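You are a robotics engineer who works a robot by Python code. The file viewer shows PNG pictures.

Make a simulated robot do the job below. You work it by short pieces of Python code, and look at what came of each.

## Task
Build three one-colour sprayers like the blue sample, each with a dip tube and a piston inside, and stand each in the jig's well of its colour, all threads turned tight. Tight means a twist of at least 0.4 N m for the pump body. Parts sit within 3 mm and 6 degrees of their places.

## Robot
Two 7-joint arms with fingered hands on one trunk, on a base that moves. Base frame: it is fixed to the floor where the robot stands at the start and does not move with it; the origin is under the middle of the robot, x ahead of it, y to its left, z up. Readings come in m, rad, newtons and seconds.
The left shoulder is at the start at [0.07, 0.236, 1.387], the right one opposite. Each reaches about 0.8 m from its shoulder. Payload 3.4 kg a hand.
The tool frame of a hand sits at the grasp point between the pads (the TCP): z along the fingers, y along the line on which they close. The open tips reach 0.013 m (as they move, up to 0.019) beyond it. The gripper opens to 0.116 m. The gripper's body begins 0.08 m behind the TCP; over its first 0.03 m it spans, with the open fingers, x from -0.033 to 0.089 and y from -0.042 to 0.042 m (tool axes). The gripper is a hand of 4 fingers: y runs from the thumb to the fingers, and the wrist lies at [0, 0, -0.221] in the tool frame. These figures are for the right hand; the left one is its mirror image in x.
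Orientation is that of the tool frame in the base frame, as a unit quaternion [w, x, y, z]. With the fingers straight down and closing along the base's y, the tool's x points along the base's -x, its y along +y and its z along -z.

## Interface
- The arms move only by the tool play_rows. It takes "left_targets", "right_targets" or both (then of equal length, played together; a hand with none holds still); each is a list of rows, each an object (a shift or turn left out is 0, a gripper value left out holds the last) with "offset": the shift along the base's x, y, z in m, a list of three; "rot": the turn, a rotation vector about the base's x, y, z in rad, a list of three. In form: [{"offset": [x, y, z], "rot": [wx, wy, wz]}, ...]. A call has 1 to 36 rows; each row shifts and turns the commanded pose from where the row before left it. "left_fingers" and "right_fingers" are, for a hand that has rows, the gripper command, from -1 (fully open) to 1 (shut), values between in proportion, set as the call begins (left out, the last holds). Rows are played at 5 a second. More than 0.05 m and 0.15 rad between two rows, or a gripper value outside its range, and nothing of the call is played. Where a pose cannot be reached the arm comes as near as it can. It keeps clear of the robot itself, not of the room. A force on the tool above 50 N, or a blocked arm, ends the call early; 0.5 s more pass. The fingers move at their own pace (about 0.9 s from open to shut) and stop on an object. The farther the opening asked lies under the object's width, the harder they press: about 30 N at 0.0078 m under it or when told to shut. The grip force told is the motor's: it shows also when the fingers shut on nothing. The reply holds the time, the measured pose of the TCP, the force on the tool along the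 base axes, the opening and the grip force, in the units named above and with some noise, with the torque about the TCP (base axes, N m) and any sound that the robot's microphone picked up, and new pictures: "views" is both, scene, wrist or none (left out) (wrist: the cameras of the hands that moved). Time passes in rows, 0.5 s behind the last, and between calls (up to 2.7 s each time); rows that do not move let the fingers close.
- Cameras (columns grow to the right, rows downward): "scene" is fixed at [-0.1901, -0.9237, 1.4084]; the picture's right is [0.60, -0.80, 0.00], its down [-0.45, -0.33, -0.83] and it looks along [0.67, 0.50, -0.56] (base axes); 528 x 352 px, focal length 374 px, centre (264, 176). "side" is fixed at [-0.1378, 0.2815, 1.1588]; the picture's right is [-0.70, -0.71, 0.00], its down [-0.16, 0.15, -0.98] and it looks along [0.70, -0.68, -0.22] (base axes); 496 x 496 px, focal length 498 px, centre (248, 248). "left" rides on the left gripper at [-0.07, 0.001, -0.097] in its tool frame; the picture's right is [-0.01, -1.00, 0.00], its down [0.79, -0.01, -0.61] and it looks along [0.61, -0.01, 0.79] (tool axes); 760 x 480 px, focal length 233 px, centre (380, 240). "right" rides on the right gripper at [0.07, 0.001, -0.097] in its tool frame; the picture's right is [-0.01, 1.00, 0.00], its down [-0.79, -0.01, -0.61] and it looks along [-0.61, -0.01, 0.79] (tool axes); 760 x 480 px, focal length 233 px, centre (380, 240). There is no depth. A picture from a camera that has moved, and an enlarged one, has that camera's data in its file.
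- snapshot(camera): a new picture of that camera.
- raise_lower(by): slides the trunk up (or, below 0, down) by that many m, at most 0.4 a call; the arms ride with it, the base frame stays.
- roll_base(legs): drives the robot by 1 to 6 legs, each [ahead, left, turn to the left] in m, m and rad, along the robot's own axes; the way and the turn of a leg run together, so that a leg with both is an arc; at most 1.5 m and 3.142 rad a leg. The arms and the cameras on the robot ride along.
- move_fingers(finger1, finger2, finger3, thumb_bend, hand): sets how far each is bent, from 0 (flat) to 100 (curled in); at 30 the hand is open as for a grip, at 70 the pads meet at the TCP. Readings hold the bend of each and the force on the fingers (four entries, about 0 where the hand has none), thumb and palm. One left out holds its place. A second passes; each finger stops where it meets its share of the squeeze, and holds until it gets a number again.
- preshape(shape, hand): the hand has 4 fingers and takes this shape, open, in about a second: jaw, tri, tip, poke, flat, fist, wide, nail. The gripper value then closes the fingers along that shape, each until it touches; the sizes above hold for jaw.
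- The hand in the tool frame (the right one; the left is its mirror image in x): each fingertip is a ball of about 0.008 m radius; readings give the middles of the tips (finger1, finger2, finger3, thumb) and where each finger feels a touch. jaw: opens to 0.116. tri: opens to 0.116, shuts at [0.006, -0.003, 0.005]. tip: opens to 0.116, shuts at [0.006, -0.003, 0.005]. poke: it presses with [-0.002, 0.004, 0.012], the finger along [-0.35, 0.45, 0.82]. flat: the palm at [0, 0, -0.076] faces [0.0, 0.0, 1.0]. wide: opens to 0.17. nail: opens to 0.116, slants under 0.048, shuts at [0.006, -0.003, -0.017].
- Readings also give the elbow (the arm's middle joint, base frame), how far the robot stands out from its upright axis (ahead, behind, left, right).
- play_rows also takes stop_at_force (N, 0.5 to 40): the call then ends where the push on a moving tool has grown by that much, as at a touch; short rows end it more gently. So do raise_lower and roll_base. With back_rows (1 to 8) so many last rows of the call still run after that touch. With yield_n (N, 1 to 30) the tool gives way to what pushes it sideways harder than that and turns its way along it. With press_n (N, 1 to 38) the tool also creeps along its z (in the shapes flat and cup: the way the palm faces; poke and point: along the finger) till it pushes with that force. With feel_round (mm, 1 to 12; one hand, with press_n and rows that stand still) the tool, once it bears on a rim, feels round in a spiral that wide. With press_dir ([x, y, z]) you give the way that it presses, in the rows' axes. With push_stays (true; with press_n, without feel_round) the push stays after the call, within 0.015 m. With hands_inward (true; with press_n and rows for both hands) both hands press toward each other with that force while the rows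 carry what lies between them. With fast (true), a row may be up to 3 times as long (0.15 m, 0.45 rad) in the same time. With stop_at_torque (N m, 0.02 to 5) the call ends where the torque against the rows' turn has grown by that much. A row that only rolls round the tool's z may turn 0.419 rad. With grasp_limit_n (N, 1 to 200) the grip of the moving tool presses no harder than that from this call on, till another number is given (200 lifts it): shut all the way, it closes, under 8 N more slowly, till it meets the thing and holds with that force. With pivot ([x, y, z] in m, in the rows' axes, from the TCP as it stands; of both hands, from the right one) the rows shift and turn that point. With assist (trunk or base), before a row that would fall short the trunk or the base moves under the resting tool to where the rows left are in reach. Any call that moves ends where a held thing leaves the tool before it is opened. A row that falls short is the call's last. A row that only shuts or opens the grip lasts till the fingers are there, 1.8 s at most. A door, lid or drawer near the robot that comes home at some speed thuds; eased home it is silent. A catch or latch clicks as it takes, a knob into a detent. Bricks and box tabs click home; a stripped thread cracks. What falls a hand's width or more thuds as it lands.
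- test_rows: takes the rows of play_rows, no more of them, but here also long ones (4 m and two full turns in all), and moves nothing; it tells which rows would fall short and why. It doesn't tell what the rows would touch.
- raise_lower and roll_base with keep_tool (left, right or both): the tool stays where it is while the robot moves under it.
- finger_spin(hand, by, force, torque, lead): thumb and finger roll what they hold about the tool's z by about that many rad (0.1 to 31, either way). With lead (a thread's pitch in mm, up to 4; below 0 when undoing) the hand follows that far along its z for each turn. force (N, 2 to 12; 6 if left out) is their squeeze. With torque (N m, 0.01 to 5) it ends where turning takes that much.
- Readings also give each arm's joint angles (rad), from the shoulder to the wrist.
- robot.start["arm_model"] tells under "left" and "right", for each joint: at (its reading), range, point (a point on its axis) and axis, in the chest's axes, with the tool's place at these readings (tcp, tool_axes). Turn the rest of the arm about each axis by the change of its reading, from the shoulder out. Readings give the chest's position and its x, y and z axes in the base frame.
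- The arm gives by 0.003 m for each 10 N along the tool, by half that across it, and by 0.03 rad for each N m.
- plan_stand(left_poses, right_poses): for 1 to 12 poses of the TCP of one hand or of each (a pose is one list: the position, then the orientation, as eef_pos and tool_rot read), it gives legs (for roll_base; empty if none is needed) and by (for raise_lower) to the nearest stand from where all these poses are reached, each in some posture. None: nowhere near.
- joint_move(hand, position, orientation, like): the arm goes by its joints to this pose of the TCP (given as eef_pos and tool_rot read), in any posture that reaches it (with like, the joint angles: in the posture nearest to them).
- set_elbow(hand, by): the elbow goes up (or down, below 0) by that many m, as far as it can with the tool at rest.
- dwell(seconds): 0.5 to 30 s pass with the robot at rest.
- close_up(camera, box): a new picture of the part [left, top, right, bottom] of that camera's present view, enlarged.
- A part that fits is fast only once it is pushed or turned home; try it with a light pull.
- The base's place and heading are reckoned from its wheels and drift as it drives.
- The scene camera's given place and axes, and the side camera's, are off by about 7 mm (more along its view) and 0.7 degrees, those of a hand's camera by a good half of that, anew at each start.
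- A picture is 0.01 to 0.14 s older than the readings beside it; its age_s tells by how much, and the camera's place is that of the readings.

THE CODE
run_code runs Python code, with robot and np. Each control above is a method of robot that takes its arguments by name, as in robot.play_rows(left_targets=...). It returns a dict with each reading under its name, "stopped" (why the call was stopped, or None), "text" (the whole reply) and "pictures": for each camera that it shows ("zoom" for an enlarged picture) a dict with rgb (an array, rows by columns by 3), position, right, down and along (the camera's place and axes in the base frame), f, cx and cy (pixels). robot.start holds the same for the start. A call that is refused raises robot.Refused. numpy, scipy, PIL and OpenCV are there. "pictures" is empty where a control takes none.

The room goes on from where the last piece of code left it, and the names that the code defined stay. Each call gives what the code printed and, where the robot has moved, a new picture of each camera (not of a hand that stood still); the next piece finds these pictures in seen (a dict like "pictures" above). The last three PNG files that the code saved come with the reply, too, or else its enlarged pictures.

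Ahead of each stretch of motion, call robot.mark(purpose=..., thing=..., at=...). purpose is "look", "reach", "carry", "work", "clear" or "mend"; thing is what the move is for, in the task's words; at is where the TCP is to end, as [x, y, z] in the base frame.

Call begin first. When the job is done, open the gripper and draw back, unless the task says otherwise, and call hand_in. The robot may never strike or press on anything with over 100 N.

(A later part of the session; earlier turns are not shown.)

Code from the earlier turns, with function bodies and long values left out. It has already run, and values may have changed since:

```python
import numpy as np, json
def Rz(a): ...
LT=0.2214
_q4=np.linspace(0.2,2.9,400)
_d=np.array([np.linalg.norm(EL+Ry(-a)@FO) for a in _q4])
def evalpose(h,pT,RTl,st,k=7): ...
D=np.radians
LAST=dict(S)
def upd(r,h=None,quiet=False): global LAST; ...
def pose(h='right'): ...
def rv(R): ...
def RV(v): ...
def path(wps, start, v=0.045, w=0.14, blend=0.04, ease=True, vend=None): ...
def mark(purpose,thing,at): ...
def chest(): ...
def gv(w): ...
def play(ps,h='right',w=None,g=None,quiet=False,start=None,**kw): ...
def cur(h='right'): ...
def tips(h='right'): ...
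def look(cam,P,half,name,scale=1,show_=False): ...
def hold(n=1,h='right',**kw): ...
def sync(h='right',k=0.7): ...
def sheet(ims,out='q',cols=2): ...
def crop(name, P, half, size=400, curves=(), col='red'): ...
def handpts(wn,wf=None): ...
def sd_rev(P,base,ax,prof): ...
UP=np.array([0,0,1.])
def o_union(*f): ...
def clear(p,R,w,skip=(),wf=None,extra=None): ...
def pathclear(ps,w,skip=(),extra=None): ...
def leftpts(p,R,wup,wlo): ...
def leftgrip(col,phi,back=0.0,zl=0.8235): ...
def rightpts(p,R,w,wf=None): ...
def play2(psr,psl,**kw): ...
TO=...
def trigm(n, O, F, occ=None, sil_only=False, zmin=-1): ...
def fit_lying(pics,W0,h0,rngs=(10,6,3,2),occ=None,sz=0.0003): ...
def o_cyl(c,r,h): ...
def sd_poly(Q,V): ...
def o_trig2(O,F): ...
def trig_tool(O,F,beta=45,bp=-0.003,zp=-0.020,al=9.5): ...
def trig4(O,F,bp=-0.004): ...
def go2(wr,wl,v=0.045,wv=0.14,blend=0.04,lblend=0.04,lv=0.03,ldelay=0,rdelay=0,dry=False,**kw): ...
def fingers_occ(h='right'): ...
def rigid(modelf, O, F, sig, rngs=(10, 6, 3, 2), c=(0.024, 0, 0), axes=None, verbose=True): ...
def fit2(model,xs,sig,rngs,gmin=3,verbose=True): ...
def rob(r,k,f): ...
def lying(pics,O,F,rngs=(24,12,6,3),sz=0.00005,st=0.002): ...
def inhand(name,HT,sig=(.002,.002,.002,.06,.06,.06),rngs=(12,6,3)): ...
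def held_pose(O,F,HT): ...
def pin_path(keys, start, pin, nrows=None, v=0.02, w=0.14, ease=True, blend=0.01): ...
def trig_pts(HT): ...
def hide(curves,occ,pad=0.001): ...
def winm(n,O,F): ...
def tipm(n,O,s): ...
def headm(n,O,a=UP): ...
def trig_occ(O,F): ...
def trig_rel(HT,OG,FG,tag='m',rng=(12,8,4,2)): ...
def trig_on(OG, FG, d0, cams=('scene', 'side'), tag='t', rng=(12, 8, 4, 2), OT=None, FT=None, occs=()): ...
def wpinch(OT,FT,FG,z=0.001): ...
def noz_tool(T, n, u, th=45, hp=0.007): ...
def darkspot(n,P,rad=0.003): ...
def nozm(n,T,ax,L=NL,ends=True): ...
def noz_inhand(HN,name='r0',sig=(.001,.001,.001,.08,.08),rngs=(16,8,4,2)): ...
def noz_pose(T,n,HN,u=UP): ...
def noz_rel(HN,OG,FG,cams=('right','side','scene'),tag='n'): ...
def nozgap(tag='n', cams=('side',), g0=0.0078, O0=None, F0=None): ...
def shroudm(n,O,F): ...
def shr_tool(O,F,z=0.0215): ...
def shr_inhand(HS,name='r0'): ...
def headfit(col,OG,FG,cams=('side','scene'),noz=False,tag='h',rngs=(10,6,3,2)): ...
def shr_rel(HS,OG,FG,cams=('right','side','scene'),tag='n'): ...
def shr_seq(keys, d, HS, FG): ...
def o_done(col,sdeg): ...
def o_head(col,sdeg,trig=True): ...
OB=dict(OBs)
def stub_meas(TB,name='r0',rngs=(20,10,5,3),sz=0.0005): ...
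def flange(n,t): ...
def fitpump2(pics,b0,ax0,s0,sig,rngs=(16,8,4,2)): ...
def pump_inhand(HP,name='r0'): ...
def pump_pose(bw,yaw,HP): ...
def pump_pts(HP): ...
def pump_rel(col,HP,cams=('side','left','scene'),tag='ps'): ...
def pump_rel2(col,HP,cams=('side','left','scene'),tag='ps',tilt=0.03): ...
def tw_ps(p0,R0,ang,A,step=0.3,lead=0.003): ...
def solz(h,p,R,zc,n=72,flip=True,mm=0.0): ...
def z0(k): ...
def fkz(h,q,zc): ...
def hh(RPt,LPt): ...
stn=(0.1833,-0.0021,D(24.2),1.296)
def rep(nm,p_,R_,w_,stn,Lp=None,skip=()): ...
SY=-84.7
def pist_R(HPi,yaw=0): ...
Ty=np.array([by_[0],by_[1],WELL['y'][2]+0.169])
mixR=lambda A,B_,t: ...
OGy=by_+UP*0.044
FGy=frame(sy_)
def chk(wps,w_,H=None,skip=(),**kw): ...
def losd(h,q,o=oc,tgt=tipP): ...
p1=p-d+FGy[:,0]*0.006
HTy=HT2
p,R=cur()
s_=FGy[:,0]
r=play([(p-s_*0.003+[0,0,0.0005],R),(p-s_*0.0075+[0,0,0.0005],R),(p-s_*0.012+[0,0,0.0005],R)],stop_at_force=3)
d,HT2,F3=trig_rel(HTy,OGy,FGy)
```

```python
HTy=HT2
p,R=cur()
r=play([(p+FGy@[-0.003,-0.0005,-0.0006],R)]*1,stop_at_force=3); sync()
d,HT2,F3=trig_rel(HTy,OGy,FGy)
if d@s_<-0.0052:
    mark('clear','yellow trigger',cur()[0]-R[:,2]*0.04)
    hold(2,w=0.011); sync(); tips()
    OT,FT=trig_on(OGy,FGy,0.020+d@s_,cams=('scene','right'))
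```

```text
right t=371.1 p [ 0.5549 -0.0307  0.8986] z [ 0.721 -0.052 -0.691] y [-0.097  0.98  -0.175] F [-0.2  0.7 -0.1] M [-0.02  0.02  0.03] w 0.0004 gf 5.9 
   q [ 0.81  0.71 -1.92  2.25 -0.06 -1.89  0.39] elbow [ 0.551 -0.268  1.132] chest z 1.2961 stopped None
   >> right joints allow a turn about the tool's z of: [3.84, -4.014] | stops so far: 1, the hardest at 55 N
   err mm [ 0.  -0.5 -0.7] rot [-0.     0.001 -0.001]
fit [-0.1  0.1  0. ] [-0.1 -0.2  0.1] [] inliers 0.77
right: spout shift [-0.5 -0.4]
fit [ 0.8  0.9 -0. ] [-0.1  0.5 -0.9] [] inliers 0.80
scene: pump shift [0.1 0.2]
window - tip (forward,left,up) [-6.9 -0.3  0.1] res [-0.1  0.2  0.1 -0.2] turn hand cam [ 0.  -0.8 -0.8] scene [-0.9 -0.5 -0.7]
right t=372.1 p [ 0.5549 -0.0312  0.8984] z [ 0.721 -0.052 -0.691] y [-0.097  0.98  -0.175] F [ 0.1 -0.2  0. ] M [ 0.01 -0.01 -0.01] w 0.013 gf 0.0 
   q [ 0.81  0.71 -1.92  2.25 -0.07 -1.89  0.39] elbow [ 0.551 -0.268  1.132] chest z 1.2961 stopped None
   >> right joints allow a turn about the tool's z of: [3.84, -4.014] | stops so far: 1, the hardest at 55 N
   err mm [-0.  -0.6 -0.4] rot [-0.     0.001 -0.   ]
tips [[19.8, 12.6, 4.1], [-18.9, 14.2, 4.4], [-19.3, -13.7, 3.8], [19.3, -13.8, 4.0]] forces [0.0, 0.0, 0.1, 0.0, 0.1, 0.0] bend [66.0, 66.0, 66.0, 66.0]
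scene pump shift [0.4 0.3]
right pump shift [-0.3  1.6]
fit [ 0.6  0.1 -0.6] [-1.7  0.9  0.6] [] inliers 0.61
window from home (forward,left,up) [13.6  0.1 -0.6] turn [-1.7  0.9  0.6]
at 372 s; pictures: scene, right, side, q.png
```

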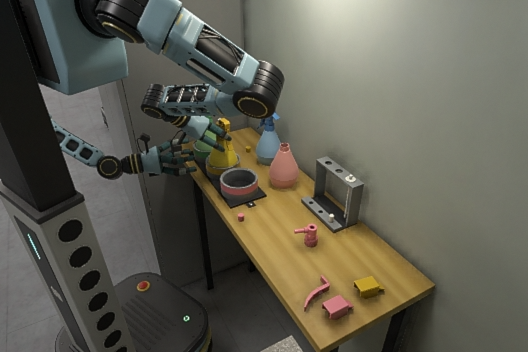

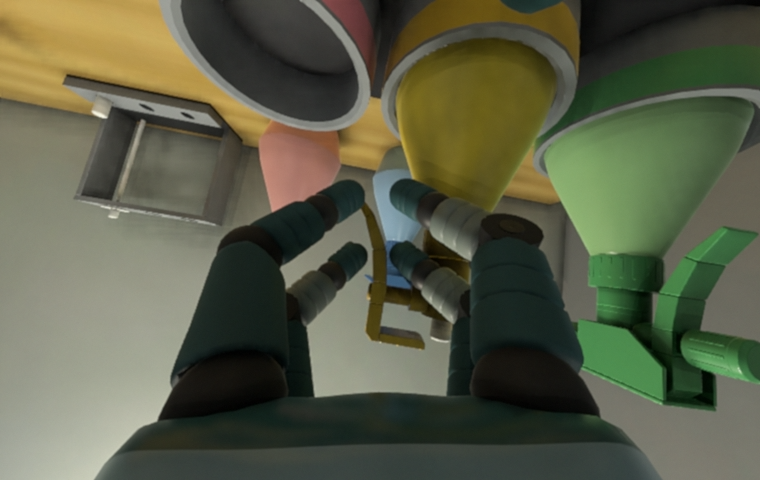

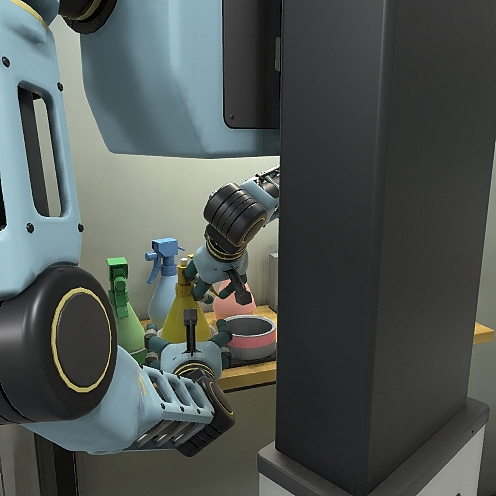

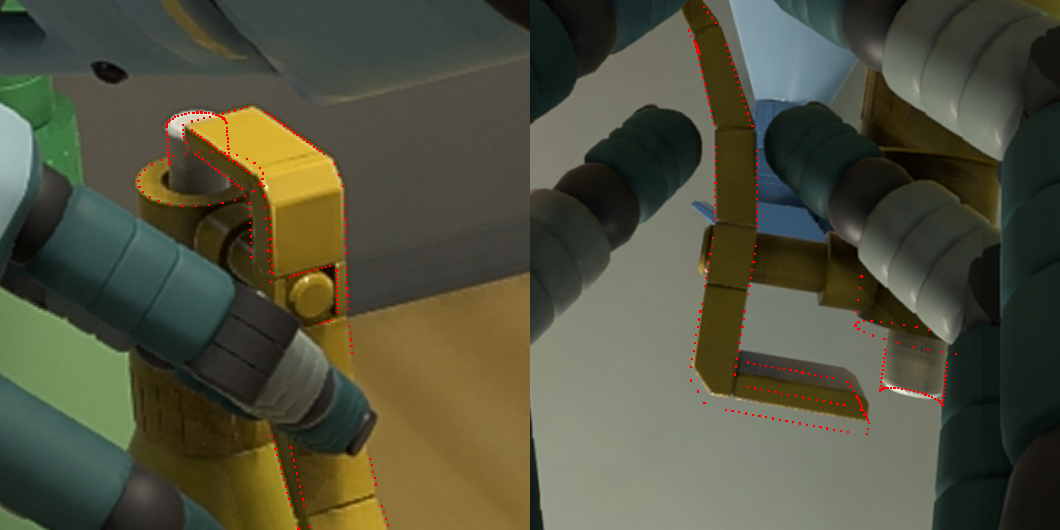

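```python
OB['ybot']=o_union(o_head('y',SY,False),o_trig2(OGy+s_*0.0136,FGy),lambda P:sd_rev(P,Ty,UP,[(0,.00575),(.0125,.00575)]))
pw_,Rw_=wpinch(OGy+s_*0.0136,FGy,FGy); print(pw_)
p,R=cur(); prew=pw_+[0,0,0.036]
wr=[(p-R[:,2]*0.04,R),(np.array([0.538,-0.05,0.972]),mixR(R,Rw_,0.5)),(prew,Rw_)]
plg,Rlg=leftgrip('y',-12,-0.0015,0.826)
a,b=go2(wr,[(plg,Rlg)],v=0.025,blend=[0.012,0.03,0],lv=0.025,ldelay=9,dry=True)
print([round(1000*clear(x_,y_,0.013)['ybot']) for x_,y_ in a]); print(pathclear(a,0.013))
print([round(hh(rightpts(*x_,0.013),leftpts(*y_,0.092,0.092))) for x_,y_ in zip(a,b)])
print([float(round(evalpose('right',x_,y_,stn)[0],2)) for x_,y_ in a])
```

```text
[ 0.5768 -0.0434  0.9348]
17 every row is in reach
left fingertips at the last pose, as now bent (base frame): [[0.56, -0.183, 0.863], [0.559, -0.182, 0.825], [0.497, -0.27, 0.825], [0.497, -0.27, 0.863]]
right fingertips at the last pose, as now bent (base frame): [[0.528, -0.263, 0.966], [0.517, -0.3, 0.967], [0.491, -0.291, 0.967], [0.503, -0.255, 0.966]]
[3, 9, 16, 11, 8, 6, 11, 19, 21, 14, 7, 2, 3, 3, 5, 6, 7]
{'ybot': 2}
[45, 47, 53, 61, 69, 77, 83, 90, 95, 94, 88, 83, 82, 83, 85, 86, 86]
[0.24, 0.2, 0.15, 0.13, 0.11, 0.1, 0.08, 0.07, 0.07, 0.09, 0.12, 0.14, 0.17, 0.2, 0.22, 0.24, 0.24]
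at 372 s; pictures: scene, side
```

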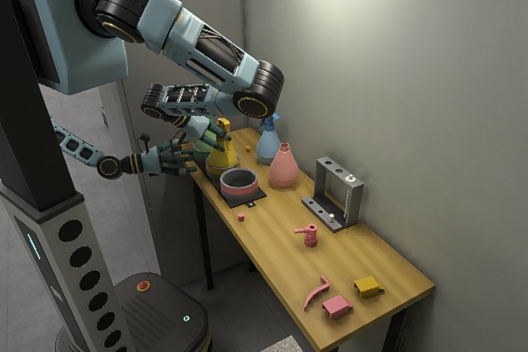

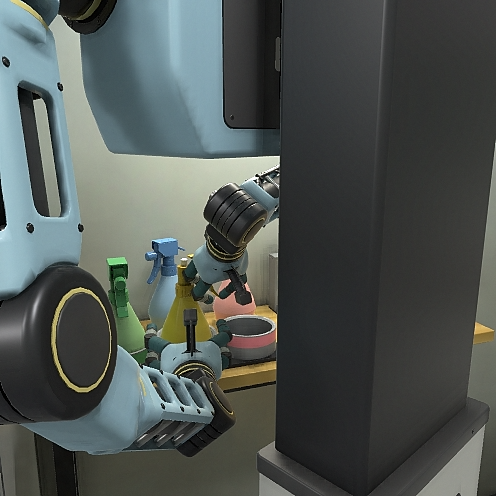

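```python
prew=pw_+[0,0,0.044]+s_*0.004
wr=[(p-R[:,2]*0.038+s_*0.002,R),(np.array([0.542,-0.066,0.975]),mixR(R,Rw_,0.52)),(prew,Rw_)]
a,b=go2(wr,[(plg,Rlg)],v=0.025,blend=[0.012,0.03,0],lv=0.025,ldelay=9,dry=True)
cl_=[round(1000*clear(x_,y_,0.013)['ybot']) for x_,y_ in a]; print(cl_)
print([float(round(evalpose('right',x_,y_,stn)[0],2)) for x_,y_ in a])
if min(cl_[1:])>=8:
    mark('reach','yellow trigger',pw_)
    r=go2(wr,[(plg,Rlg)],v=0.025,blend=[0.012,0.03,0],lv=0.025,ldelay=9); sync(); sync('left')
    OT,FT=trig_on(OGy,FGy,0.0136,cams=('scene','side','right'))
```

```text
17 every row is in reach
left fingertips at the last pose, as now bent (base frame): [[0.56, -0.183, 0.863], [0.559, -0.182, 0.825], [0.497, -0.27, 0.825], [0.497, -0.27, 0.863]]
right fingertips at the last pose, as now bent (base frame): [[0.526, -0.267, 0.974], [0.515, -0.303, 0.975], [0.489, -0.294, 0.975], [0.501, -0.258, 0.975]]
[2, 9, 13, 9, 6, 10, 20, 25, 22, 18, 13, 10, 11, 11, 13, 14, 14]
[0.24, 0.19, 0.15, 0.12, 0.09, 0.07, 0.05, 0.04, 0.03, 0.05, 0.08, 0.11, 0.15, 0.18, 0.2, 0.22, 0.22]
at 372 s; pictures: scene, side
```

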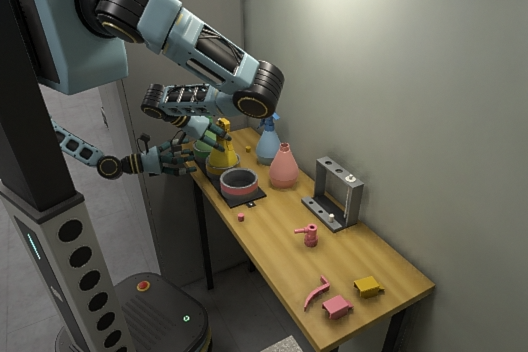

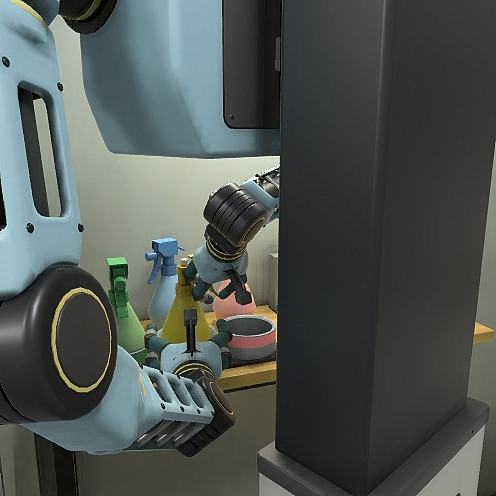

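```python
Ru_=RV(np.cross(R[:,2],-UP)/np.linalg.norm(np.cross(R[:,2],-UP))*np.arccos(-R[2,2]))
yw_=rv(Rw_@(Ru_@R).T)[2]; Rmid=Rz(yw_*0.45)@RV(rv(Ru_)*0.75)@R
wr=[(p-R[:,2]*0.044,R),(np.array([0.542,-0.060,0.972]),Rmid),(prew,Rw_)]
a,b=go2(wr,[(plg,Rlg)],v=0.025,blend=[0.012,0.03,0],lv=0.025,ldelay=9,dry=True)
cl_=[round(1000*clear(x_,y_,0.013)['ybot']) for x_,y_ in a]; print(cl_)
print([float(round(evalpose('right',x_,y_,stn)[0],2)) for x_,y_ in a])
if min(cl_[1:])>=8:
    mark('reach','yellow trigger',pw_)
    r=go2(wr,[(plg,Rlg)],v=0.025,blend=[0.012,0.03,0],lv=0.025,ldelay=9); sync(); sync('left')
    OT,FT=trig_on(OGy,FGy,0.0136,cams=('scene','side','right'))
```

```text
18 every row is in reach
left fingertips at the last pose, as now bent (base frame): [[0.56, -0.183, 0.863], [0.559, -0.182, 0.825], [0.497, -0.27, 0.825], [0.497, -0.27, 0.863]]
right fingertips at the last pose, as now bent (base frame): [[0.527, -0.267, 0.975], [0.516, -0.303, 0.975], [0.489, -0.294, 0.975], [0.501, -0.258, 0.975]]
[3, 9, 19, 13, 9, 6, 9, 15, 23, 23, 16, 10, 7, 9, 10, 12, 14, 14]
[0.24, 0.2, 0.14, 0.11, 0.09, 0.07, 0.07, 0.07, 0.08, 0.1, 0.13, 0.15, 0.17, 0.19, 0.2, 0.21, 0.22, 0.22]
at 372 s; pictures: scene, side
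```

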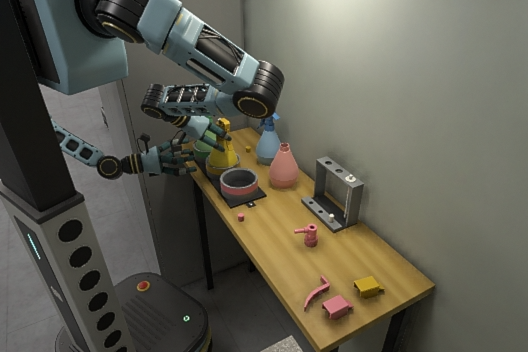

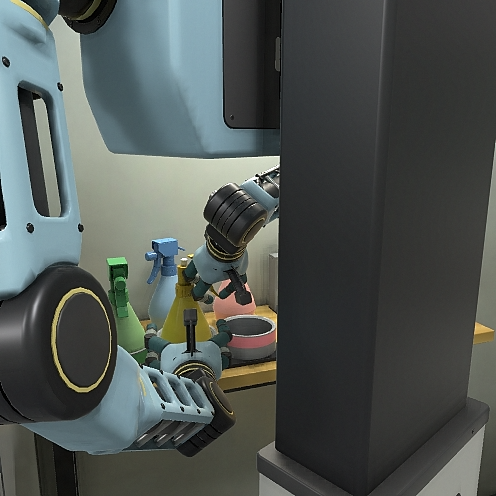

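```python
import itertools
res_=[]
for bk,sh_,mx,my,mz,fy,ft in itertools.product((0.04,0.046),(0,0.008),(0.525,0.54),(-0.05,-0.065),(0.965,0.98),(0.35,0.55),(0.5,0.75)):
    Rmid=Rz(yw_*fy)@RV(rv(Ru_)*ft)@R
    wr_=[(p-R[:,2]*bk+[-sh_,0,-sh_],R),(np.array([mx,my,mz]),Rmid),(prew,Rw_)]
    a=path(wr_,cur(),v=0.025,blend=[0.012,0.03,0]); Hh=handpts(0.013)
    cl_=[float((OB['ybot'](x_+Hh[:,:3]@y_.T)-Hh[:,3]).min()) for x_,y_ in a]
    c_,Rc_=chest(); shp=c_+Rc_@np.array([0.0673,-0.236,0]); dw=min(np.linalg.norm(x_-y_[:,2]*LT-shp) for x_,y_ in a)
    res_.append((round(1000*min(cl_[2:]),1),round(1000*cl_[0],1),round(dw,3),len(a),bk,sh_,mx,my,mz,fy,ft))
print(np.interp(2.45,_q4,_d))
for x_ in sorted(res_,reverse=True)[:25]: print(x_)
```

```text
0.25082904285862184
(11.9, 2.3, np.float64(0.251), 18, 0.046, 0.008, 0.54, -0.065, 0.98, 0.55, 0.75)
(11.8, 3.0, np.float64(0.247), 17, 0.04, 0, 0.525, -0.065, 0.98, 0.55, 0.75)
(11.8, 2.8, np.float64(0.246), 18, 0.046, 0, 0.525, -0.065, 0.98, 0.55, 0.75)
(11.8, 2.3, np.float64(0.246), 18, 0.046, 0.008, 0.525, -0.065, 0.98, 0.55, 0.75)
(11.8, 2.2, np.float64(0.247), 18, 0.04, 0.008, 0.525, -0.065, 0.98, 0.55, 0.75)
(11.5, 2.9, np.float64(0.233), 18, 0.046, 0, 0.525, -0.065, 0.98, 0.35, 0.75)
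(11.5, 2.8, np.float64(0.234), 18, 0.04, 0, 0.525, -0.065, 0.98, 0.35, 0.75)
(11.5, 2.4, np.float64(0.239), 18, 0.046, 0.008, 0.54, -0.065, 0.98, 0.35, 0.75)
(11.5, 2.4, np.float64(0.233), 18, 0.046, 0.008, 0.525, -0.065, 0.98, 0.35, 0.75)
(11.5, 2.3, np.float64(0.234), 18, 0.04, 0.008, 0.525, -0.065, 0.98, 0.35, 0.75)
(11.1, 2.9, np.float64(0.241), 18, 0.046, 0, 0.525, -0.05, 0.98, 0.35, 0.75)
(11.1, 2.8, np.float64(0.242), 18, 0.04, 0, 0.525, -0.05, 0.98, 0.35, 0.75)
(11.1, 2.4, np.float64(0.241), 18, 0.046, 0.008, 0.525, -0.05, 0.98, 0.35, 0.75)
(11.1, 2.3, np.float64(0.242), 18, 0.04, 0.008, 0.525, -0.05, 0.98, 0.35, 0.75)
(11.1, 2.2, np.float64(0.253), 18, 0.04, 0.008, 0.54, -0.065, 0.98, 0.55, 0.75)
(11.0, 3.0, np.float64(0.255), 17, 0.04, 0, 0.525, -0.05, 0.98, 0.55, 0.75)
(10.9, 2.9, np.float64(0.239), 18, 0.046, 0, 0.54, -0.065, 0.98, 0.35, 0.75)
(10.9, 2.3, np.float64(0.24), 18, 0.04, 0.008, 0.54, -0.065, 0.98, 0.35, 0.75)
(10.9, 2.2, np.float64(0.266), 18, 0.046, 0.008, 0.54, -0.065, 0.98, 0.55, 0.5)
(10.8, 3.0, np.float64(0.241), 17, 0.04, 0, 0.525, -0.065, 0.98, 0.35, 0.5)
(10.8, 2.8, np.float64(0.254), 18, 0.046, 0, 0.525, -0.05, 0.98, 0.55, 0.75)
(10.8, 2.8, np.float64(0.241), 18, 0.046, 0, 0.525, -0.065, 0.98, 0.35, 0.5)
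(10.8, 2.4, np.float64(0.268), 17, 0.04, 0.008, 0.54, -0.065, 0.98, 0.55, 0.5)
(10.8, 2.3, np.float64(0.254), 18, 0.046, 0.008, 0.525, -0.05, 0.98, 0.55, 0.75)
(10.8, 2.3, np.float64(0.241), 18, 0.046, 0.008, 0.525, -0.065, 0.98, 0.35, 0.5)
at 372 s; pictures: none, as the robot has not moved
```

```python
Rmid=Rz(yw_*0.55)@RV(rv(Ru_)*0.5)@R
wr=[(p-R[:,2]*0.043+[-0.004,0,-0.004],R),(np.array([0.537,-0.063,0.98]),Rmid),(prew,Rw_)]
a,b=go2(wr,[(plg,Rlg)],v=0.025,blend=[0.012,0.03,0],lv=0.025,ldelay=9,dry=True)
cl_=[round(1000*clear(x_,y_,0.013)['ybot']) for x_,y_ in a]; print(cl_)
if min(cl_[1:])>=8:
    mark('reach','yellow trigger',pw_)
    r=go2(wr,[(plg,Rlg)],v=0.025,blend=[0.012,0.03,0],lv=0.025,ldelay=9); sync(); sync('left')
    OT,FT=trig_on(OGy,FGy,0.0136,cams=('scene','side','right'))
```

```text
18 every row is in reach
left fingertips at the last pose, as now bent (base frame): [[0.56, -0.183, 0.863], [0.559, -0.182, 0.825], [0.497, -0.27, 0.825], [0.497, -0.27, 0.863]]
right fingertips at the last pose, as now bent (base frame): [[0.527, -0.267, 0.975], [0.515, -0.303, 0.975], [0.489, -0.294, 0.975], [0.501, -0.258, 0.975]]
[2, 11, 22, 17, 14, 11, 14, 22, 30, 27, 22, 15, 11, 11, 11, 12, 14, 14]
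right t=376.4 p [ 0.5788 -0.0463  0.9793] z [-0.002 -0.003 -1.   ] y [ 0.995  0.1   -0.002] F [-0.1  1.  -0.4] M [-0.03 -0.01 -0.04] w 0.0129 gf 0.0 
   q [ 1.34  1.12 -1.68  2.29  1.28 -1.41  1.53] elbow [ 0.566 -0.345  1.258] chest z 1.2953 stopped None
   >> left joints allow a turn about the tool's z of: [1.222, -2.269] | right joints allow a turn about the tool's z of: [1.396, -4.538] | stops so far: 1, the hardest at 55 N
left t=376.4 p [0.57   0.0127 0.844 ] z [ 0.979 -0.204 -0.003] y [0.204 0.979 0.   ] F [ 0.9 -0.9  0. ] M [-0.01  0.02  0.01] w 0.0917 gf 0.0 
   q [-0.11 -0.05 -0.97  1.06  0.57  0.66  0.98] elbow [0.152 0.204 1.024] chest z 1.2953 stopped None
   >> left joints allow a turn about the tool's z of: [1.222, -2.269] | right joints allow a turn about the tool's z of: [1.396, -4.538] | stops so far: 1, the hardest at 55 N
    right err mm [1.7 1.1 0.5] [-0.003  0.002  0.007]
    left err mm [ 0.7  0.2 -1. ] [0.001 0.003 0.004]
scene pump shift [0.5 0.3]
side pump shift [0.1 0. ]
right pump shift [-0.8 -0.6]
fit [ 0.1 -0.1 -0.4] [-2.7  0.4 -0.5] [] inliers 0.67
window from home (forward,left,up) [13.7 -0.1 -0.4] turn [-2.7  0.4 -0.5]
at 376 s; pictures: scene, right, left, side, q.png
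```

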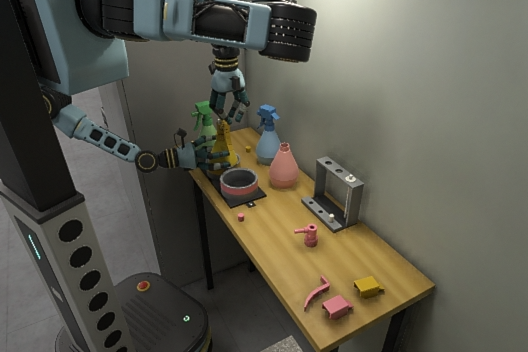

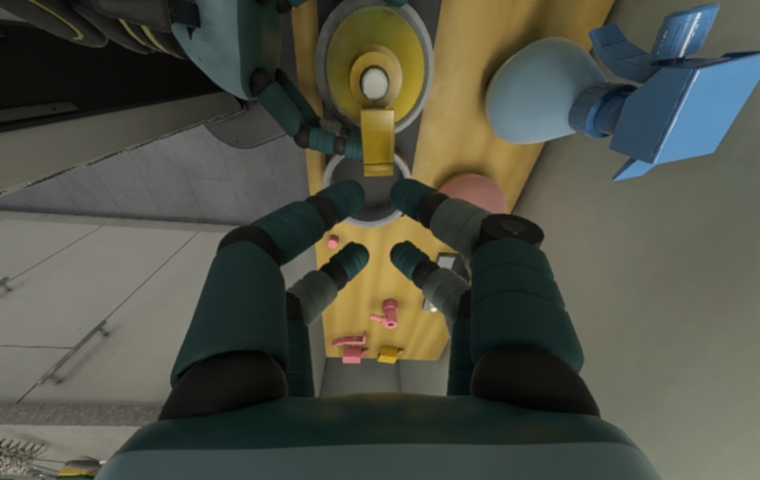

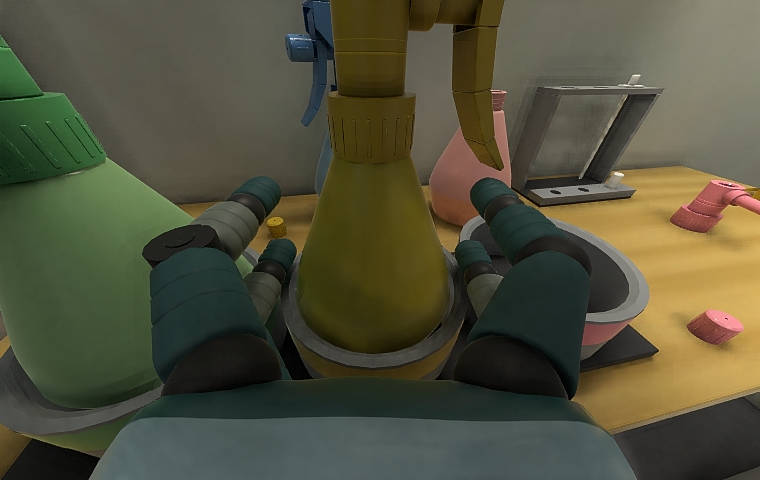

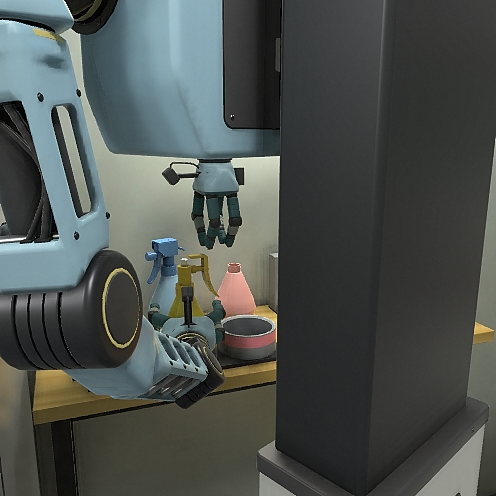

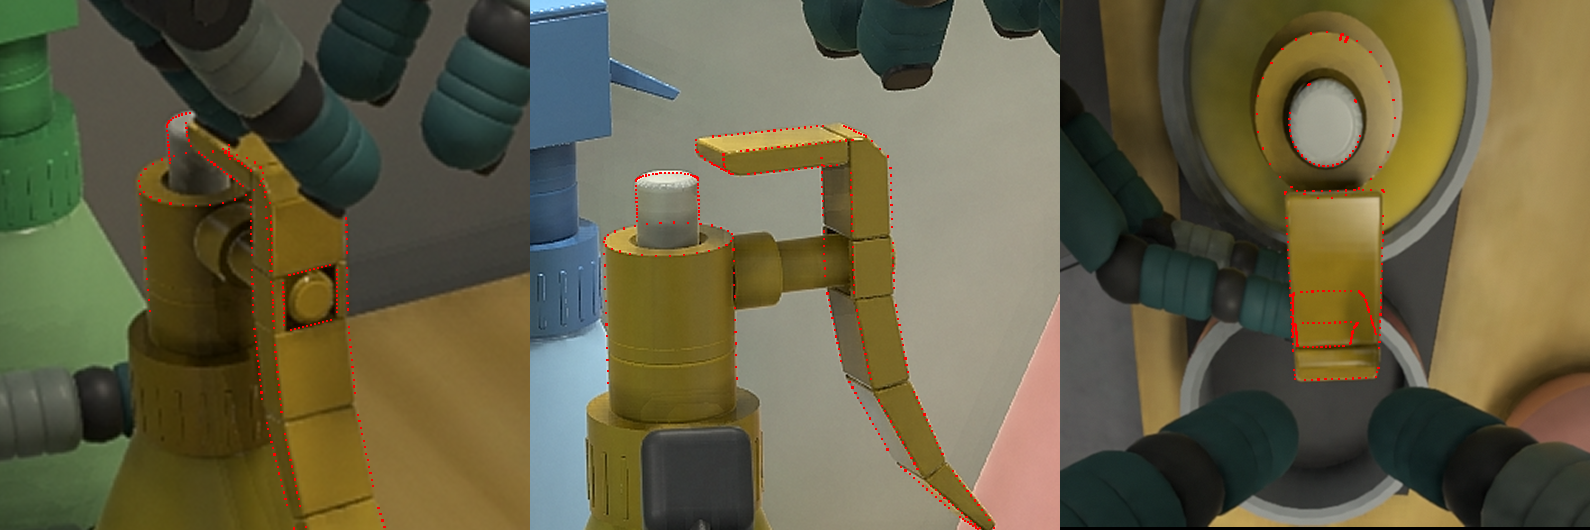

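```python
tips('left'); print(TO)
pl_,Rl_=pose('left')
for d_ in (0.0137,0.007,0.0,-0.002):
    f_=o_trig2(OT-s_*(0.0137-d_),FT if d_>0.01 else FGy)
    for wu,wl_ in ((0.092,0.092),(0.07,0.08),(0.046,0.075)):
        L_=leftpts(pl_,Rl_,wu,wl_); dd_=f_(L_[:,:3])-L_[:,3]; print(d_,wu,round(1000*dd_.min(),1),np.round(1000*(L_[dd_.argmin(),:3]-OGy)@FGy,1))
tipb=OT+FT@[0.042,0,-0.06]
ims=[]
for cam in ('left','scene','side','right'):
    look(cam,tipb,0.03,'v'+cam); ims.append(crop('v'+cam,tipb,0.028,400))
sheet(ims,'q',4)
```

```text
tips [[-19.3, 53.8, 5.5], [18.4, 54.7, 4.5], [18.2, -54.3, 5.6], [-18.6, -53.4, 4.8]] forces [0.0, 0.0, 0.0, 0.1, 0.1, 0.0] bend [38.0, 38.0, 38.0, 39.0]
[[-0.005   0.025 ]
 [ 0.024   0.025 ]
 [ 0.028   0.0206]
 [ 0.028   0.0057]
 [ 0.028  -0.0057]
 [ 0.0307 -0.0231]
 [ 0.0379 -0.0401]
 [ 0.0476 -0.0541]
 [ 0.0459 -0.0554]
 [ 0.033  -0.0426]
 [ 0.0232 -0.0237]
 [ 0.02   -0.0057]
 [ 0.02    0.0057]
 [ 0.02    0.0205]
 [-0.003   0.0205]
 [-0.005   0.0225]]
0.0137 0.092 4.0 [ 53.2 -12.6 -65.8]
0.0137 0.07 10.6 [ 48.7  -7.5 -65.8]
0.0137 0.046 18.2 [ 32.4 -13.  -65.8]
0.007 0.092 3.2 [ 53.2 -12.6 -65.8]
0.007 0.07 6.5 [ 42.7  -9.4 -65.8]
0.007 0.046 14.2 [ 32.4 -13.  -65.8]
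0.0 0.092 5.4 [ 53.2 -12.6 -65.8]
0.0 0.07 2.8 [ 42.7  -9.4 -65.8]
0.0 0.046 9.4 [ 32.4 -13.  -65.8]
-0.002 0.092 6.5 [ 53.2 -12.6 -65.8]
-0.002 0.07 2.4 [ 42.7  -9.4 -65.8]
-0.002 0.046 8.1 [ 32.4 -13.  -65.8]
at 376 s; pictures: q.png
```

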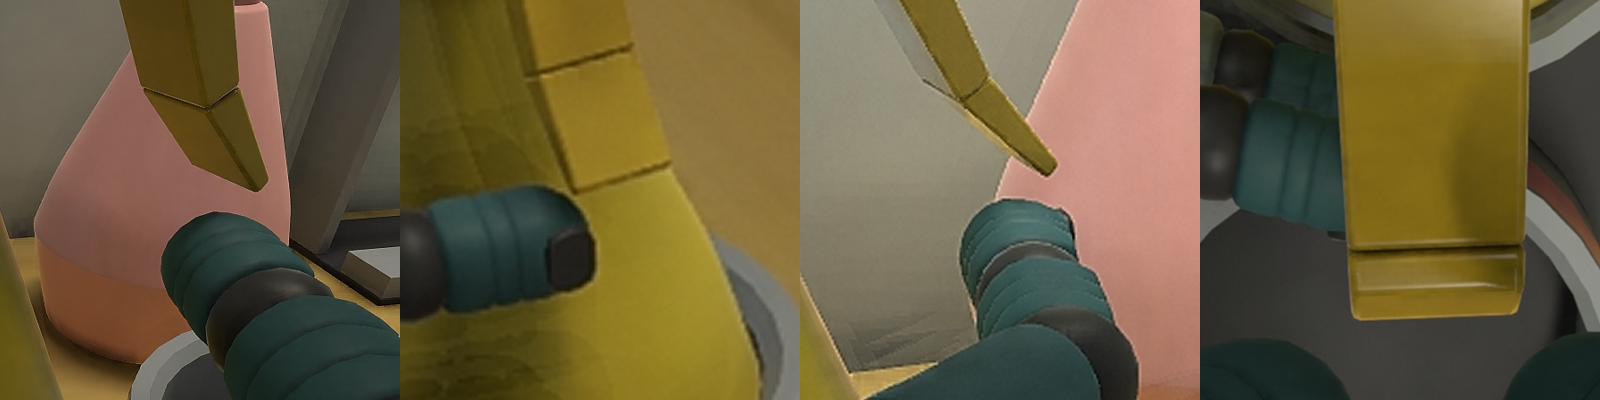

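```python
pw_,Rw_=wpinch(OT,FT,FGy)
a=path([(pw_+[0,0,0.02],Rw_),(pw_,Rw_)],cur(),v=0.012,blend=0.008,vend=[0.3,0.7]); b=[cur('left')]*len(a); print(len(a),pathclear(a[1:],0.028))
r=play2(a,b,right_fingers=gv(0.028),left_fingers=1,grasp_limit_n=4); sync(); sync('left'); tips('left'); tips()
OT,FT=trig_on(OGy,FGy,0.0136,cams=('scene','side','right'),OT=OT,FT=FT)
p,R=cur(); print('tips in trigger frame',np.round(1000*((p+np.array(LAST['right_fingertips'])@R.T)-OT)@FT,1).tolist())
```

```text
6 {'ybot': 6}
right t=378.1 p [ 0.5767 -0.0443  0.9323] z [-0.004 -0.002 -1.   ] y [ 0.996  0.09  -0.004] F [0.3 0.3 0. ] M [-0.01  0.01 -0.01] w 0.0288 gf 0.1 
   q [ 1.24  1.07 -1.73  2.22  1.17 -1.33  1.55] elbow [ 0.571 -0.334  1.242] chest z 1.2953 stopped None
   >> left joints allow a turn about the tool's z of: [1.222, -2.269] | right joints allow a turn about the tool's z of: [1.396, -4.538] | stops so far: 1, the hardest at 55 N
left t=378.1 p [0.57   0.0125 0.8441] z [ 0.979 -0.206  0.   ] y [0.206 0.979 0.   ] F [0.9 0.1 0.8] M [ 0.03 -0.04 -0.03] w 0.0579 gf 0.1 
   q [-0.11 -0.05 -0.97  1.06  0.57  0.66  0.98] elbow [0.152 0.204 1.024] chest z 1.2953 stopped None
   >> left joints allow a turn about the tool's z of: [1.222, -2.269] | right joints allow a turn about the tool's z of: [1.396, -4.538] | stops so far: 1, the hardest at 55 N
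tips [[-19.2, 32.6, 4.9], [18.7, 45.9, 4.5], [19.1, -49.0, 5.4], [-19.2, -31.8, 5.3]] forces [0.1, 1.2, 0.1, 0.0, 1.3, 0.0] bend [52.0, 44.0, 42.0, 54.0]
tips [[18.9, 21.3, 4.1], [-18.4, 22.0, 3.3], [-18.6, -22.0, 3.2], [19.1, -22.7, 3.9]] forces [0.0, 0.0, 0.0, 0.0, 0.1, 0.0] bend [60.0, 61.0, 60.0, 60.0]
Traceback (most recent call last):
  File "code128", line 8, in trig_on
    hm=hide(headm(n,OG,FG[:,2]),np.r_[occ,trig_occ(O,F)],0.0015); xa,e1,e2=shift2(n,lambda d:[(k,C+d) for k,C in hm],OG,rngs=(14,8,4,2)); sh[n]=e1*xa[0]+e2*xa[1]; print(cam,'pump shift',np.round(1000*xa,1))
                                                                           ~~~~~~^^^^^^^^^^^^^^^^^^^^^^^^^^^^^^^^^^^^^^^^^^^^^^^^^^^^^^^
  File "code74", line 5, in shift2
    x=fit(lambda x:model(e1*x[0]+e2*x[1]),[0,0],[sig,sig],rngs=rngs,verbose=False); return x,e1,e2
  File "code26", line 28, in fit
    s=least_squares(res,(x-x0)/sig,loss='cauchy',f_scale=max(0.6,rng/5)); x=x0+s.x*sig
  File "code26", line 27, in res
    return np.r_[np.concatenate(r),y]
                 ~~~~~~~~~~~~~~^^^
ValueError: need at least one array to concatenate
at 378 s; pictures: scene, right, left, side, 1049_zoom.png
```

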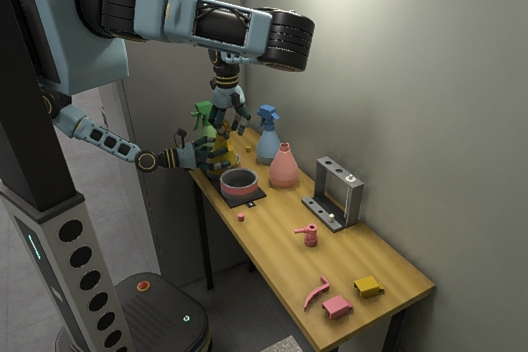

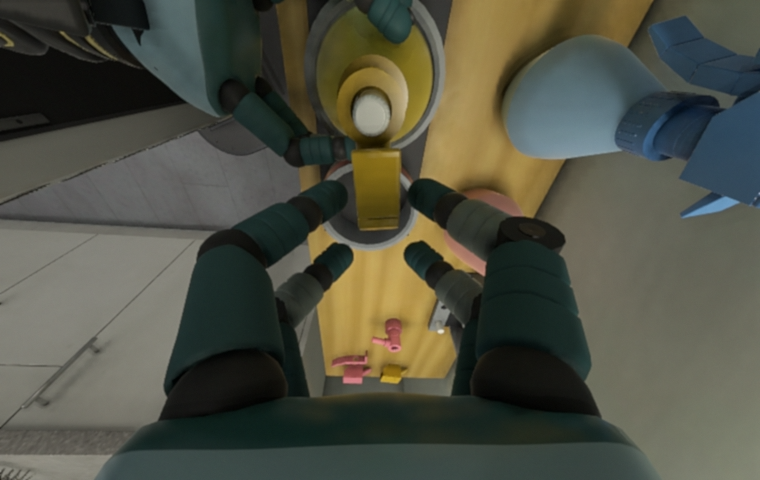

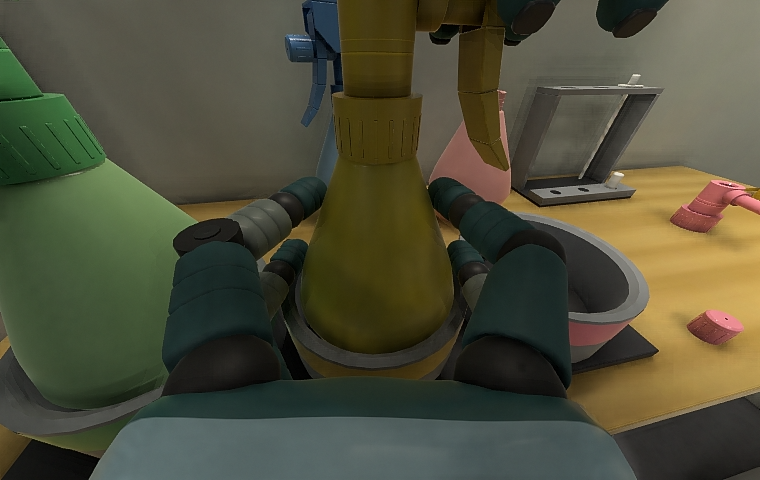

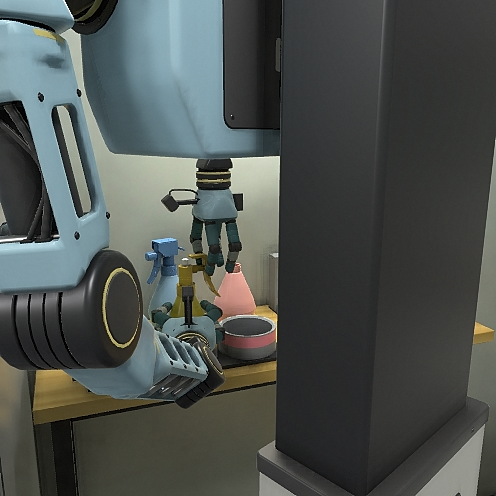

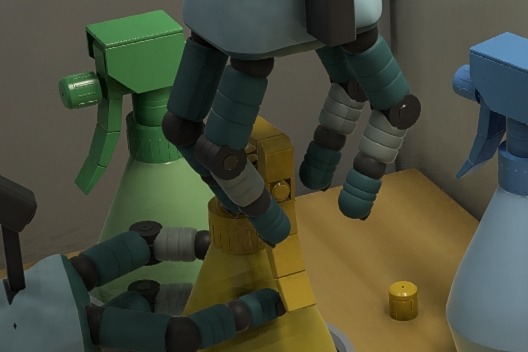

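```python
OG2=OGy+[0,-0.0015,0]
OT2,FT2=trig_on(OG2,FGy,0.0136,cams=('side','right'),OT=OT+[0,-0.0015,0],FT=FT)
p,R=cur()
nr='tright'; O4,F4,mm=rigid(lambda O,F:trigm(nr,O,F,fingers_occ()),OT2,FT2,(.002,.002,.0005,.02,.02,.03),(12,8,4,2),axes=FGy)
print('tips in trigger frame',np.round(1000*((p+np.array(LAST['right_fingertips'])@R.T)-O4)@F4,1).tolist())
```

```text
side pump shift [0.2 0. ]
right pump shift [0.6 1.1]
fit [-0.3 -1.2 -0.4] [-3.7 -0.   0.4] [] inliers 0.56
window from home (forward,left,up) [13.5 -1.3 -0.8] turn [-6.4  0.4 -0.1]
fit [ 1.  -0.8 -0.2] [-0.1  0.1  0.2] [] inliers 0.44
tips in trigger frame [[22.4, 23.2, 3.6], [59.7, 23.7, 4.8], [59.8, -20.1, -0.1], [22.1, -20.5, -1.2]]
at 378 s; pictures: q.png
```

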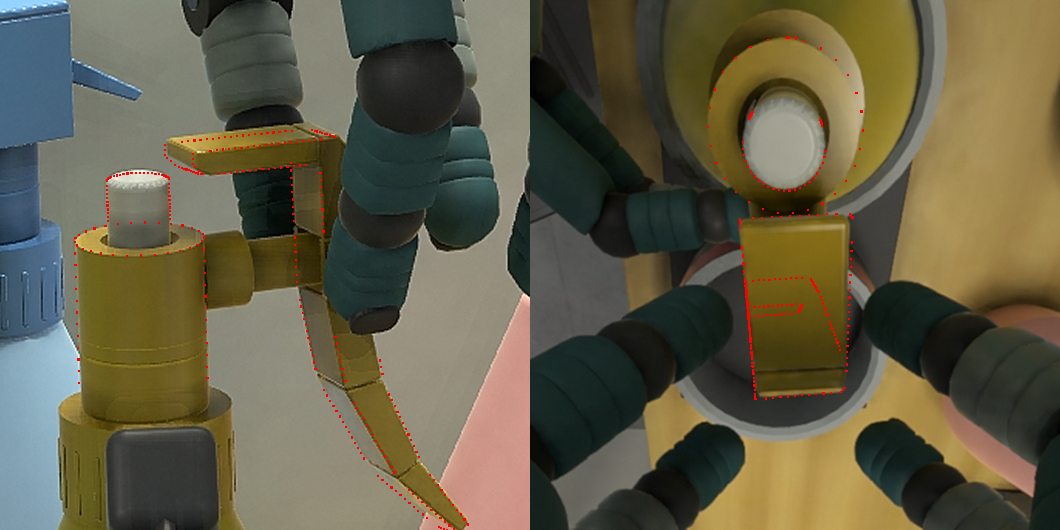

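```python
p,R=cur(); p1=p+FGy@np.array([0.0014,-0.0012,-0.0003])
r=play([(p1,R)]*2,w=0.02,grasp_limit_n=8,quiet=True); r=hold(2,g=1); sync(); tips(); upd(r,'left'); tips('left')
p,R=cur()
for cam in ('scene','right','side'): look(cam,OG2+s_*0.03-[0,0,0.015],0.055,'t'+cam)
occ=np.concatenate([fingers_occ(h) for h in ('right','left')])
O4,F4,mm=rigid(lambda O,F:sum([hide(trigm(n,O,F)+(winm(n,O,F) if n=='tscene' else []),occ,0.001) for n in ('tscene','tright','tside')],[]),OT2,RV(s_*D(-3))@FGy,(.002,.002,.001,.06,.04,.04),(12,8,4,2),axes=FGy)
print('turn',np.round(np.degrees(FGy.T@rv(F4@FGy.T)),1),'window',np.round(1000*FGy.T@(O4+F4[:,0]*0.024-OG2),1))
sheet([crop(n,OG2+s_*0.03-[0,0,0.015],0.05,530,[C for k,C in mm if k==n]) for n in ('tscene','tright','tside')],'q',3)
print('tips in trigger frame',np.round(1000*((p+np.array(LAST['right_fingertips'])@R.T)-O4)@F4,1).tolist())
```

```text
right t=380.7 p [ 0.5751 -0.0451  0.935 ] z [-0.004 -0.002 -1.   ] y [ 0.996  0.09  -0.004] F [-1.2  0.8 -0.8] M [-0.01  0.01  0.01] w 0.0074 gf 6.5 
   q [ 1.24  1.08 -1.73  2.23  1.16 -1.33  1.55] elbow [ 0.567 -0.338  1.239] chest z 1.2953 stopped None
   >> right joints allow a turn about the tool's z of: [1.396, -4.538] | stops so far: 1, the hardest at 55 N
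   err mm [-0.5  0.5  2.4] rot [-0.002  0.002 -0.002]
tips [[19.1, 16.8, 4.6], [-19.0, 8.0, 5.5], [-19.2, -6.2, 5.7], [18.8, -14.6, 4.5]] forces [0.3, 0.1, 0.1, 0.1, 0.4, 0.0] bend [64.0, 70.0, 71.0, 65.0]
left t=380.7 p [0.5701 0.0126 0.8443] z [ 0.98  -0.201 -0.002] y [0.201 0.98  0.001] F [ 0.2 -0.5  2. ] M [ 0.06 -0.01  0.01] w 0.0552 gf 3.6 
   q [-0.11 -0.05 -0.97  1.06  0.57  0.66  0.97] elbow [0.152 0.204 1.024] chest z 1.2953 stopped None
   >> right joints allow a turn about the tool's z of: [1.396, -4.538] | stops so far: 1, the hardest at 55 N
tips [[-19.1, 30.7, 4.6], [18.9, 45.5, 5.0], [19.7, -47.3, 5.2], [-19.1, -31.3, 4.0]] forces [2.9, 4.1, 2.7, 0.0, 4.2, 0.0] bend [55.0, 45.0, 43.0, 54.0]
fit [0.9 0.7 0.3] [ 0.7  0.  -1.9] [] inliers 0.58
turn [-2.3  0.1 -1.9] window [38.3 -0.6 -0.3]
tips in trigger frame [[22.8, 15.8, 1.8], [61.2, 8.2, 0.7], [61.9, -6.0, -0.1], [24.1, -15.6, 0.7]]
at 381 s; pictures: scene, right, left, side, q.png
```

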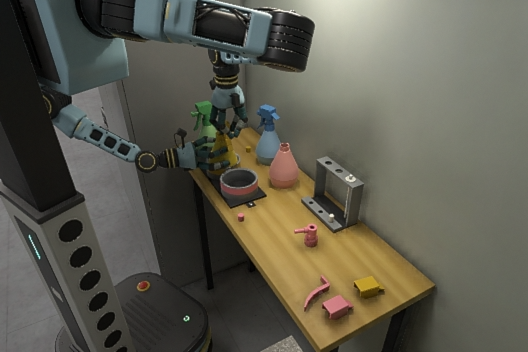

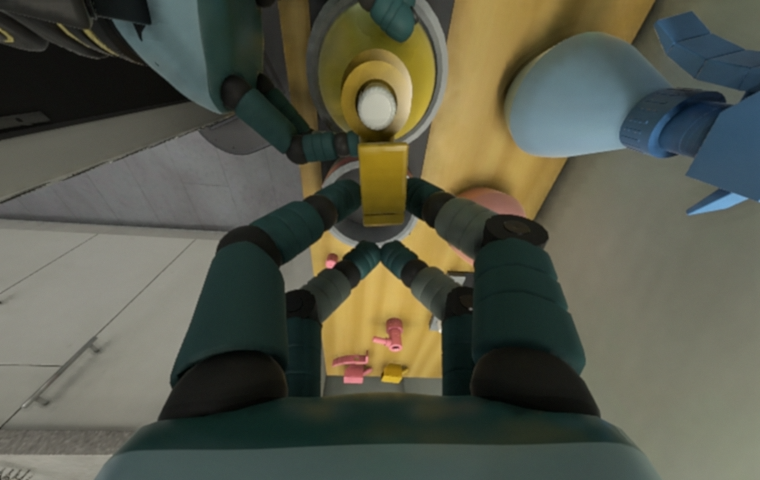

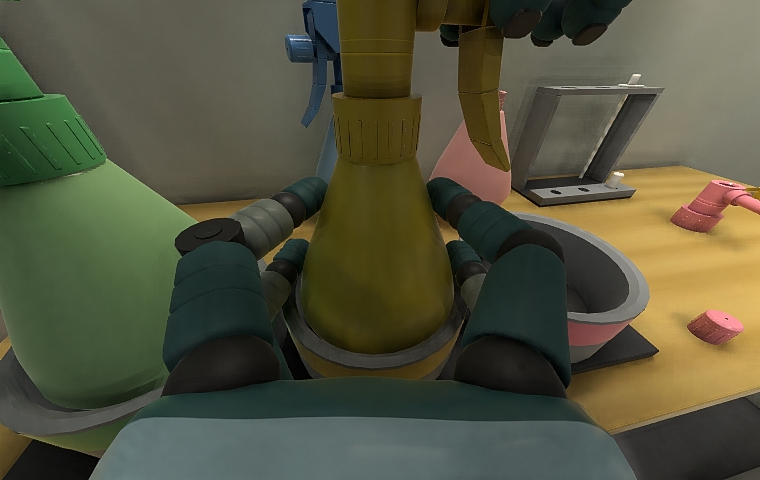

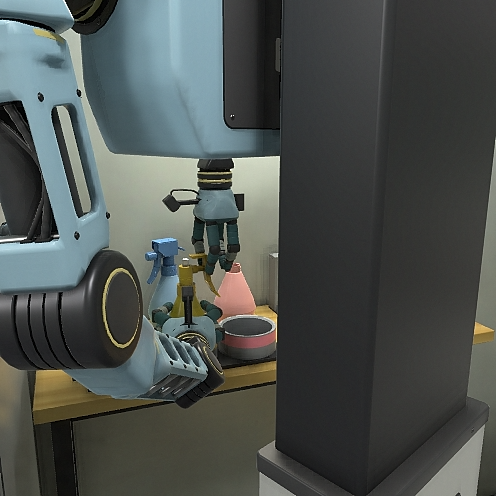

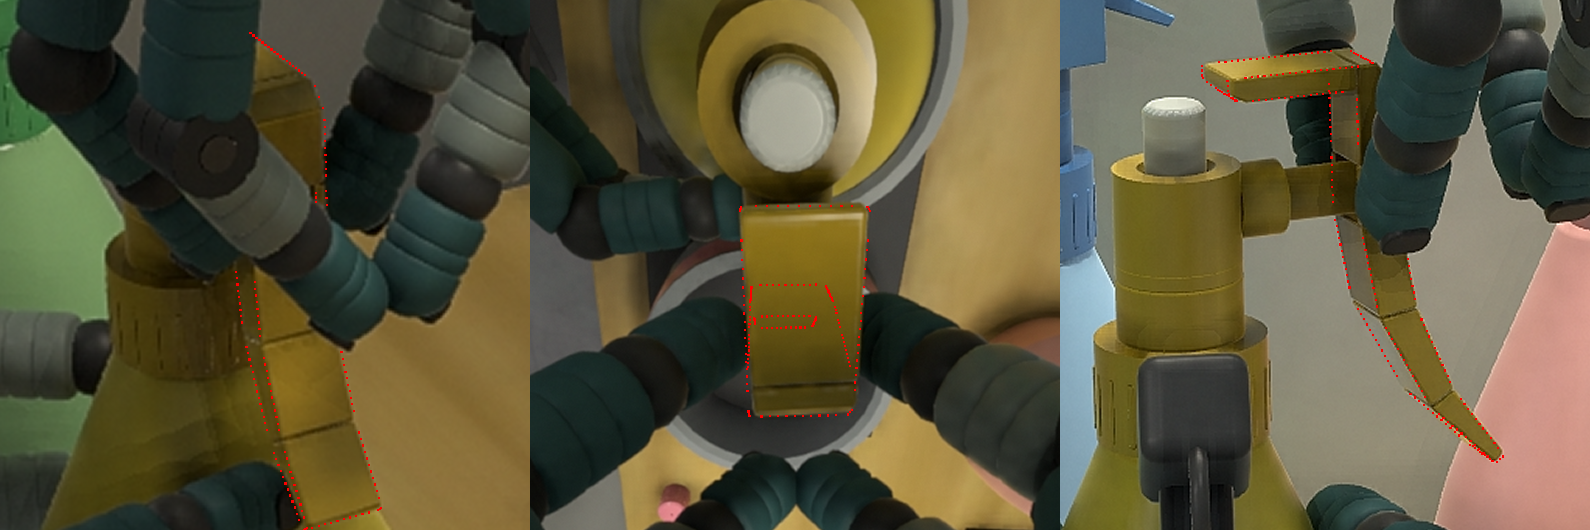

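```python
p,R=cur(); W_=O4+F4[:,0]*0.024; Q_=RV(s_*D(2.0))
ps=[]
for k_,dd_ in enumerate((0.002,0.006,0.010,0.013,0.0155,0.018)):
    Qk=RV(rv(Q_)*min(1,(k_+1)/2)); ps.append((W_+Qk@(p-W_)-s_*dd_+[0,0,-0.0005],Qk@R))
mark('work','yellow trigger',ps[-1][0])
r=play(ps,stop_at_force=9); tips(); upd(r,'left'); sync()
ims=[]
for cam in ('side','right','left','scene'):
    look(cam,OG2+s_*0.015,0.04,'v'+cam); ims.append(crop('v'+cam,OG2+s_*0.015,0.04,400))
sheet(ims,'q',4)
```

```text
right t=382.3 p [ 0.5732 -0.0298  0.9327] z [ 0.035  0.    -0.999] y [0.995 0.091 0.035] F [ 0.4 -3.1  1.9] M [0.03 0.01 0.03] w 0.0085 gf 8.0 
   q [ 1.23  1.01 -1.72  2.23  1.11 -1.34  1.61] elbow [ 0.575 -0.325  1.237] chest z 1.2954 stopped None
   >> right joints allow a turn about the tool's z of: [1.396, -4.712] | stops so far: 1, the hardest at 55 N
   err mm [-0.2 -2.4 -1.1] rot [-0.002 -0.002 -0.   ]
tips [[19.4, 13.5, 4.8], [-19.4, 6.6, 3.7], [-19.3, -4.7, 3.9], [17.6, -13.3, 4.0]] forces [6.9, 0.1, 0.1, 0.0, 7.3, 0.0] bend [66.0, 71.0, 72.0, 66.0]
left t=382.3 p [0.5697 0.0116 0.8446] z [ 0.979 -0.203 -0.001] y [ 0.203  0.979 -0.   ] F [-0.7  2.5  2. ] M [-0.05  0.02  0.01] w 0.0552 gf 3.9 
   q [-0.11 -0.05 -0.97  1.06  0.57  0.66  0.98] elbow [0.152 0.204 1.024] chest z 1.2954 stopped None
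   >> right joints allow a turn about the tool's z of: [1.396, -4.712] | stops so far: 1, the hardest at 55 N
at 382 s; pictures: scene, right, left, side, q.png
```

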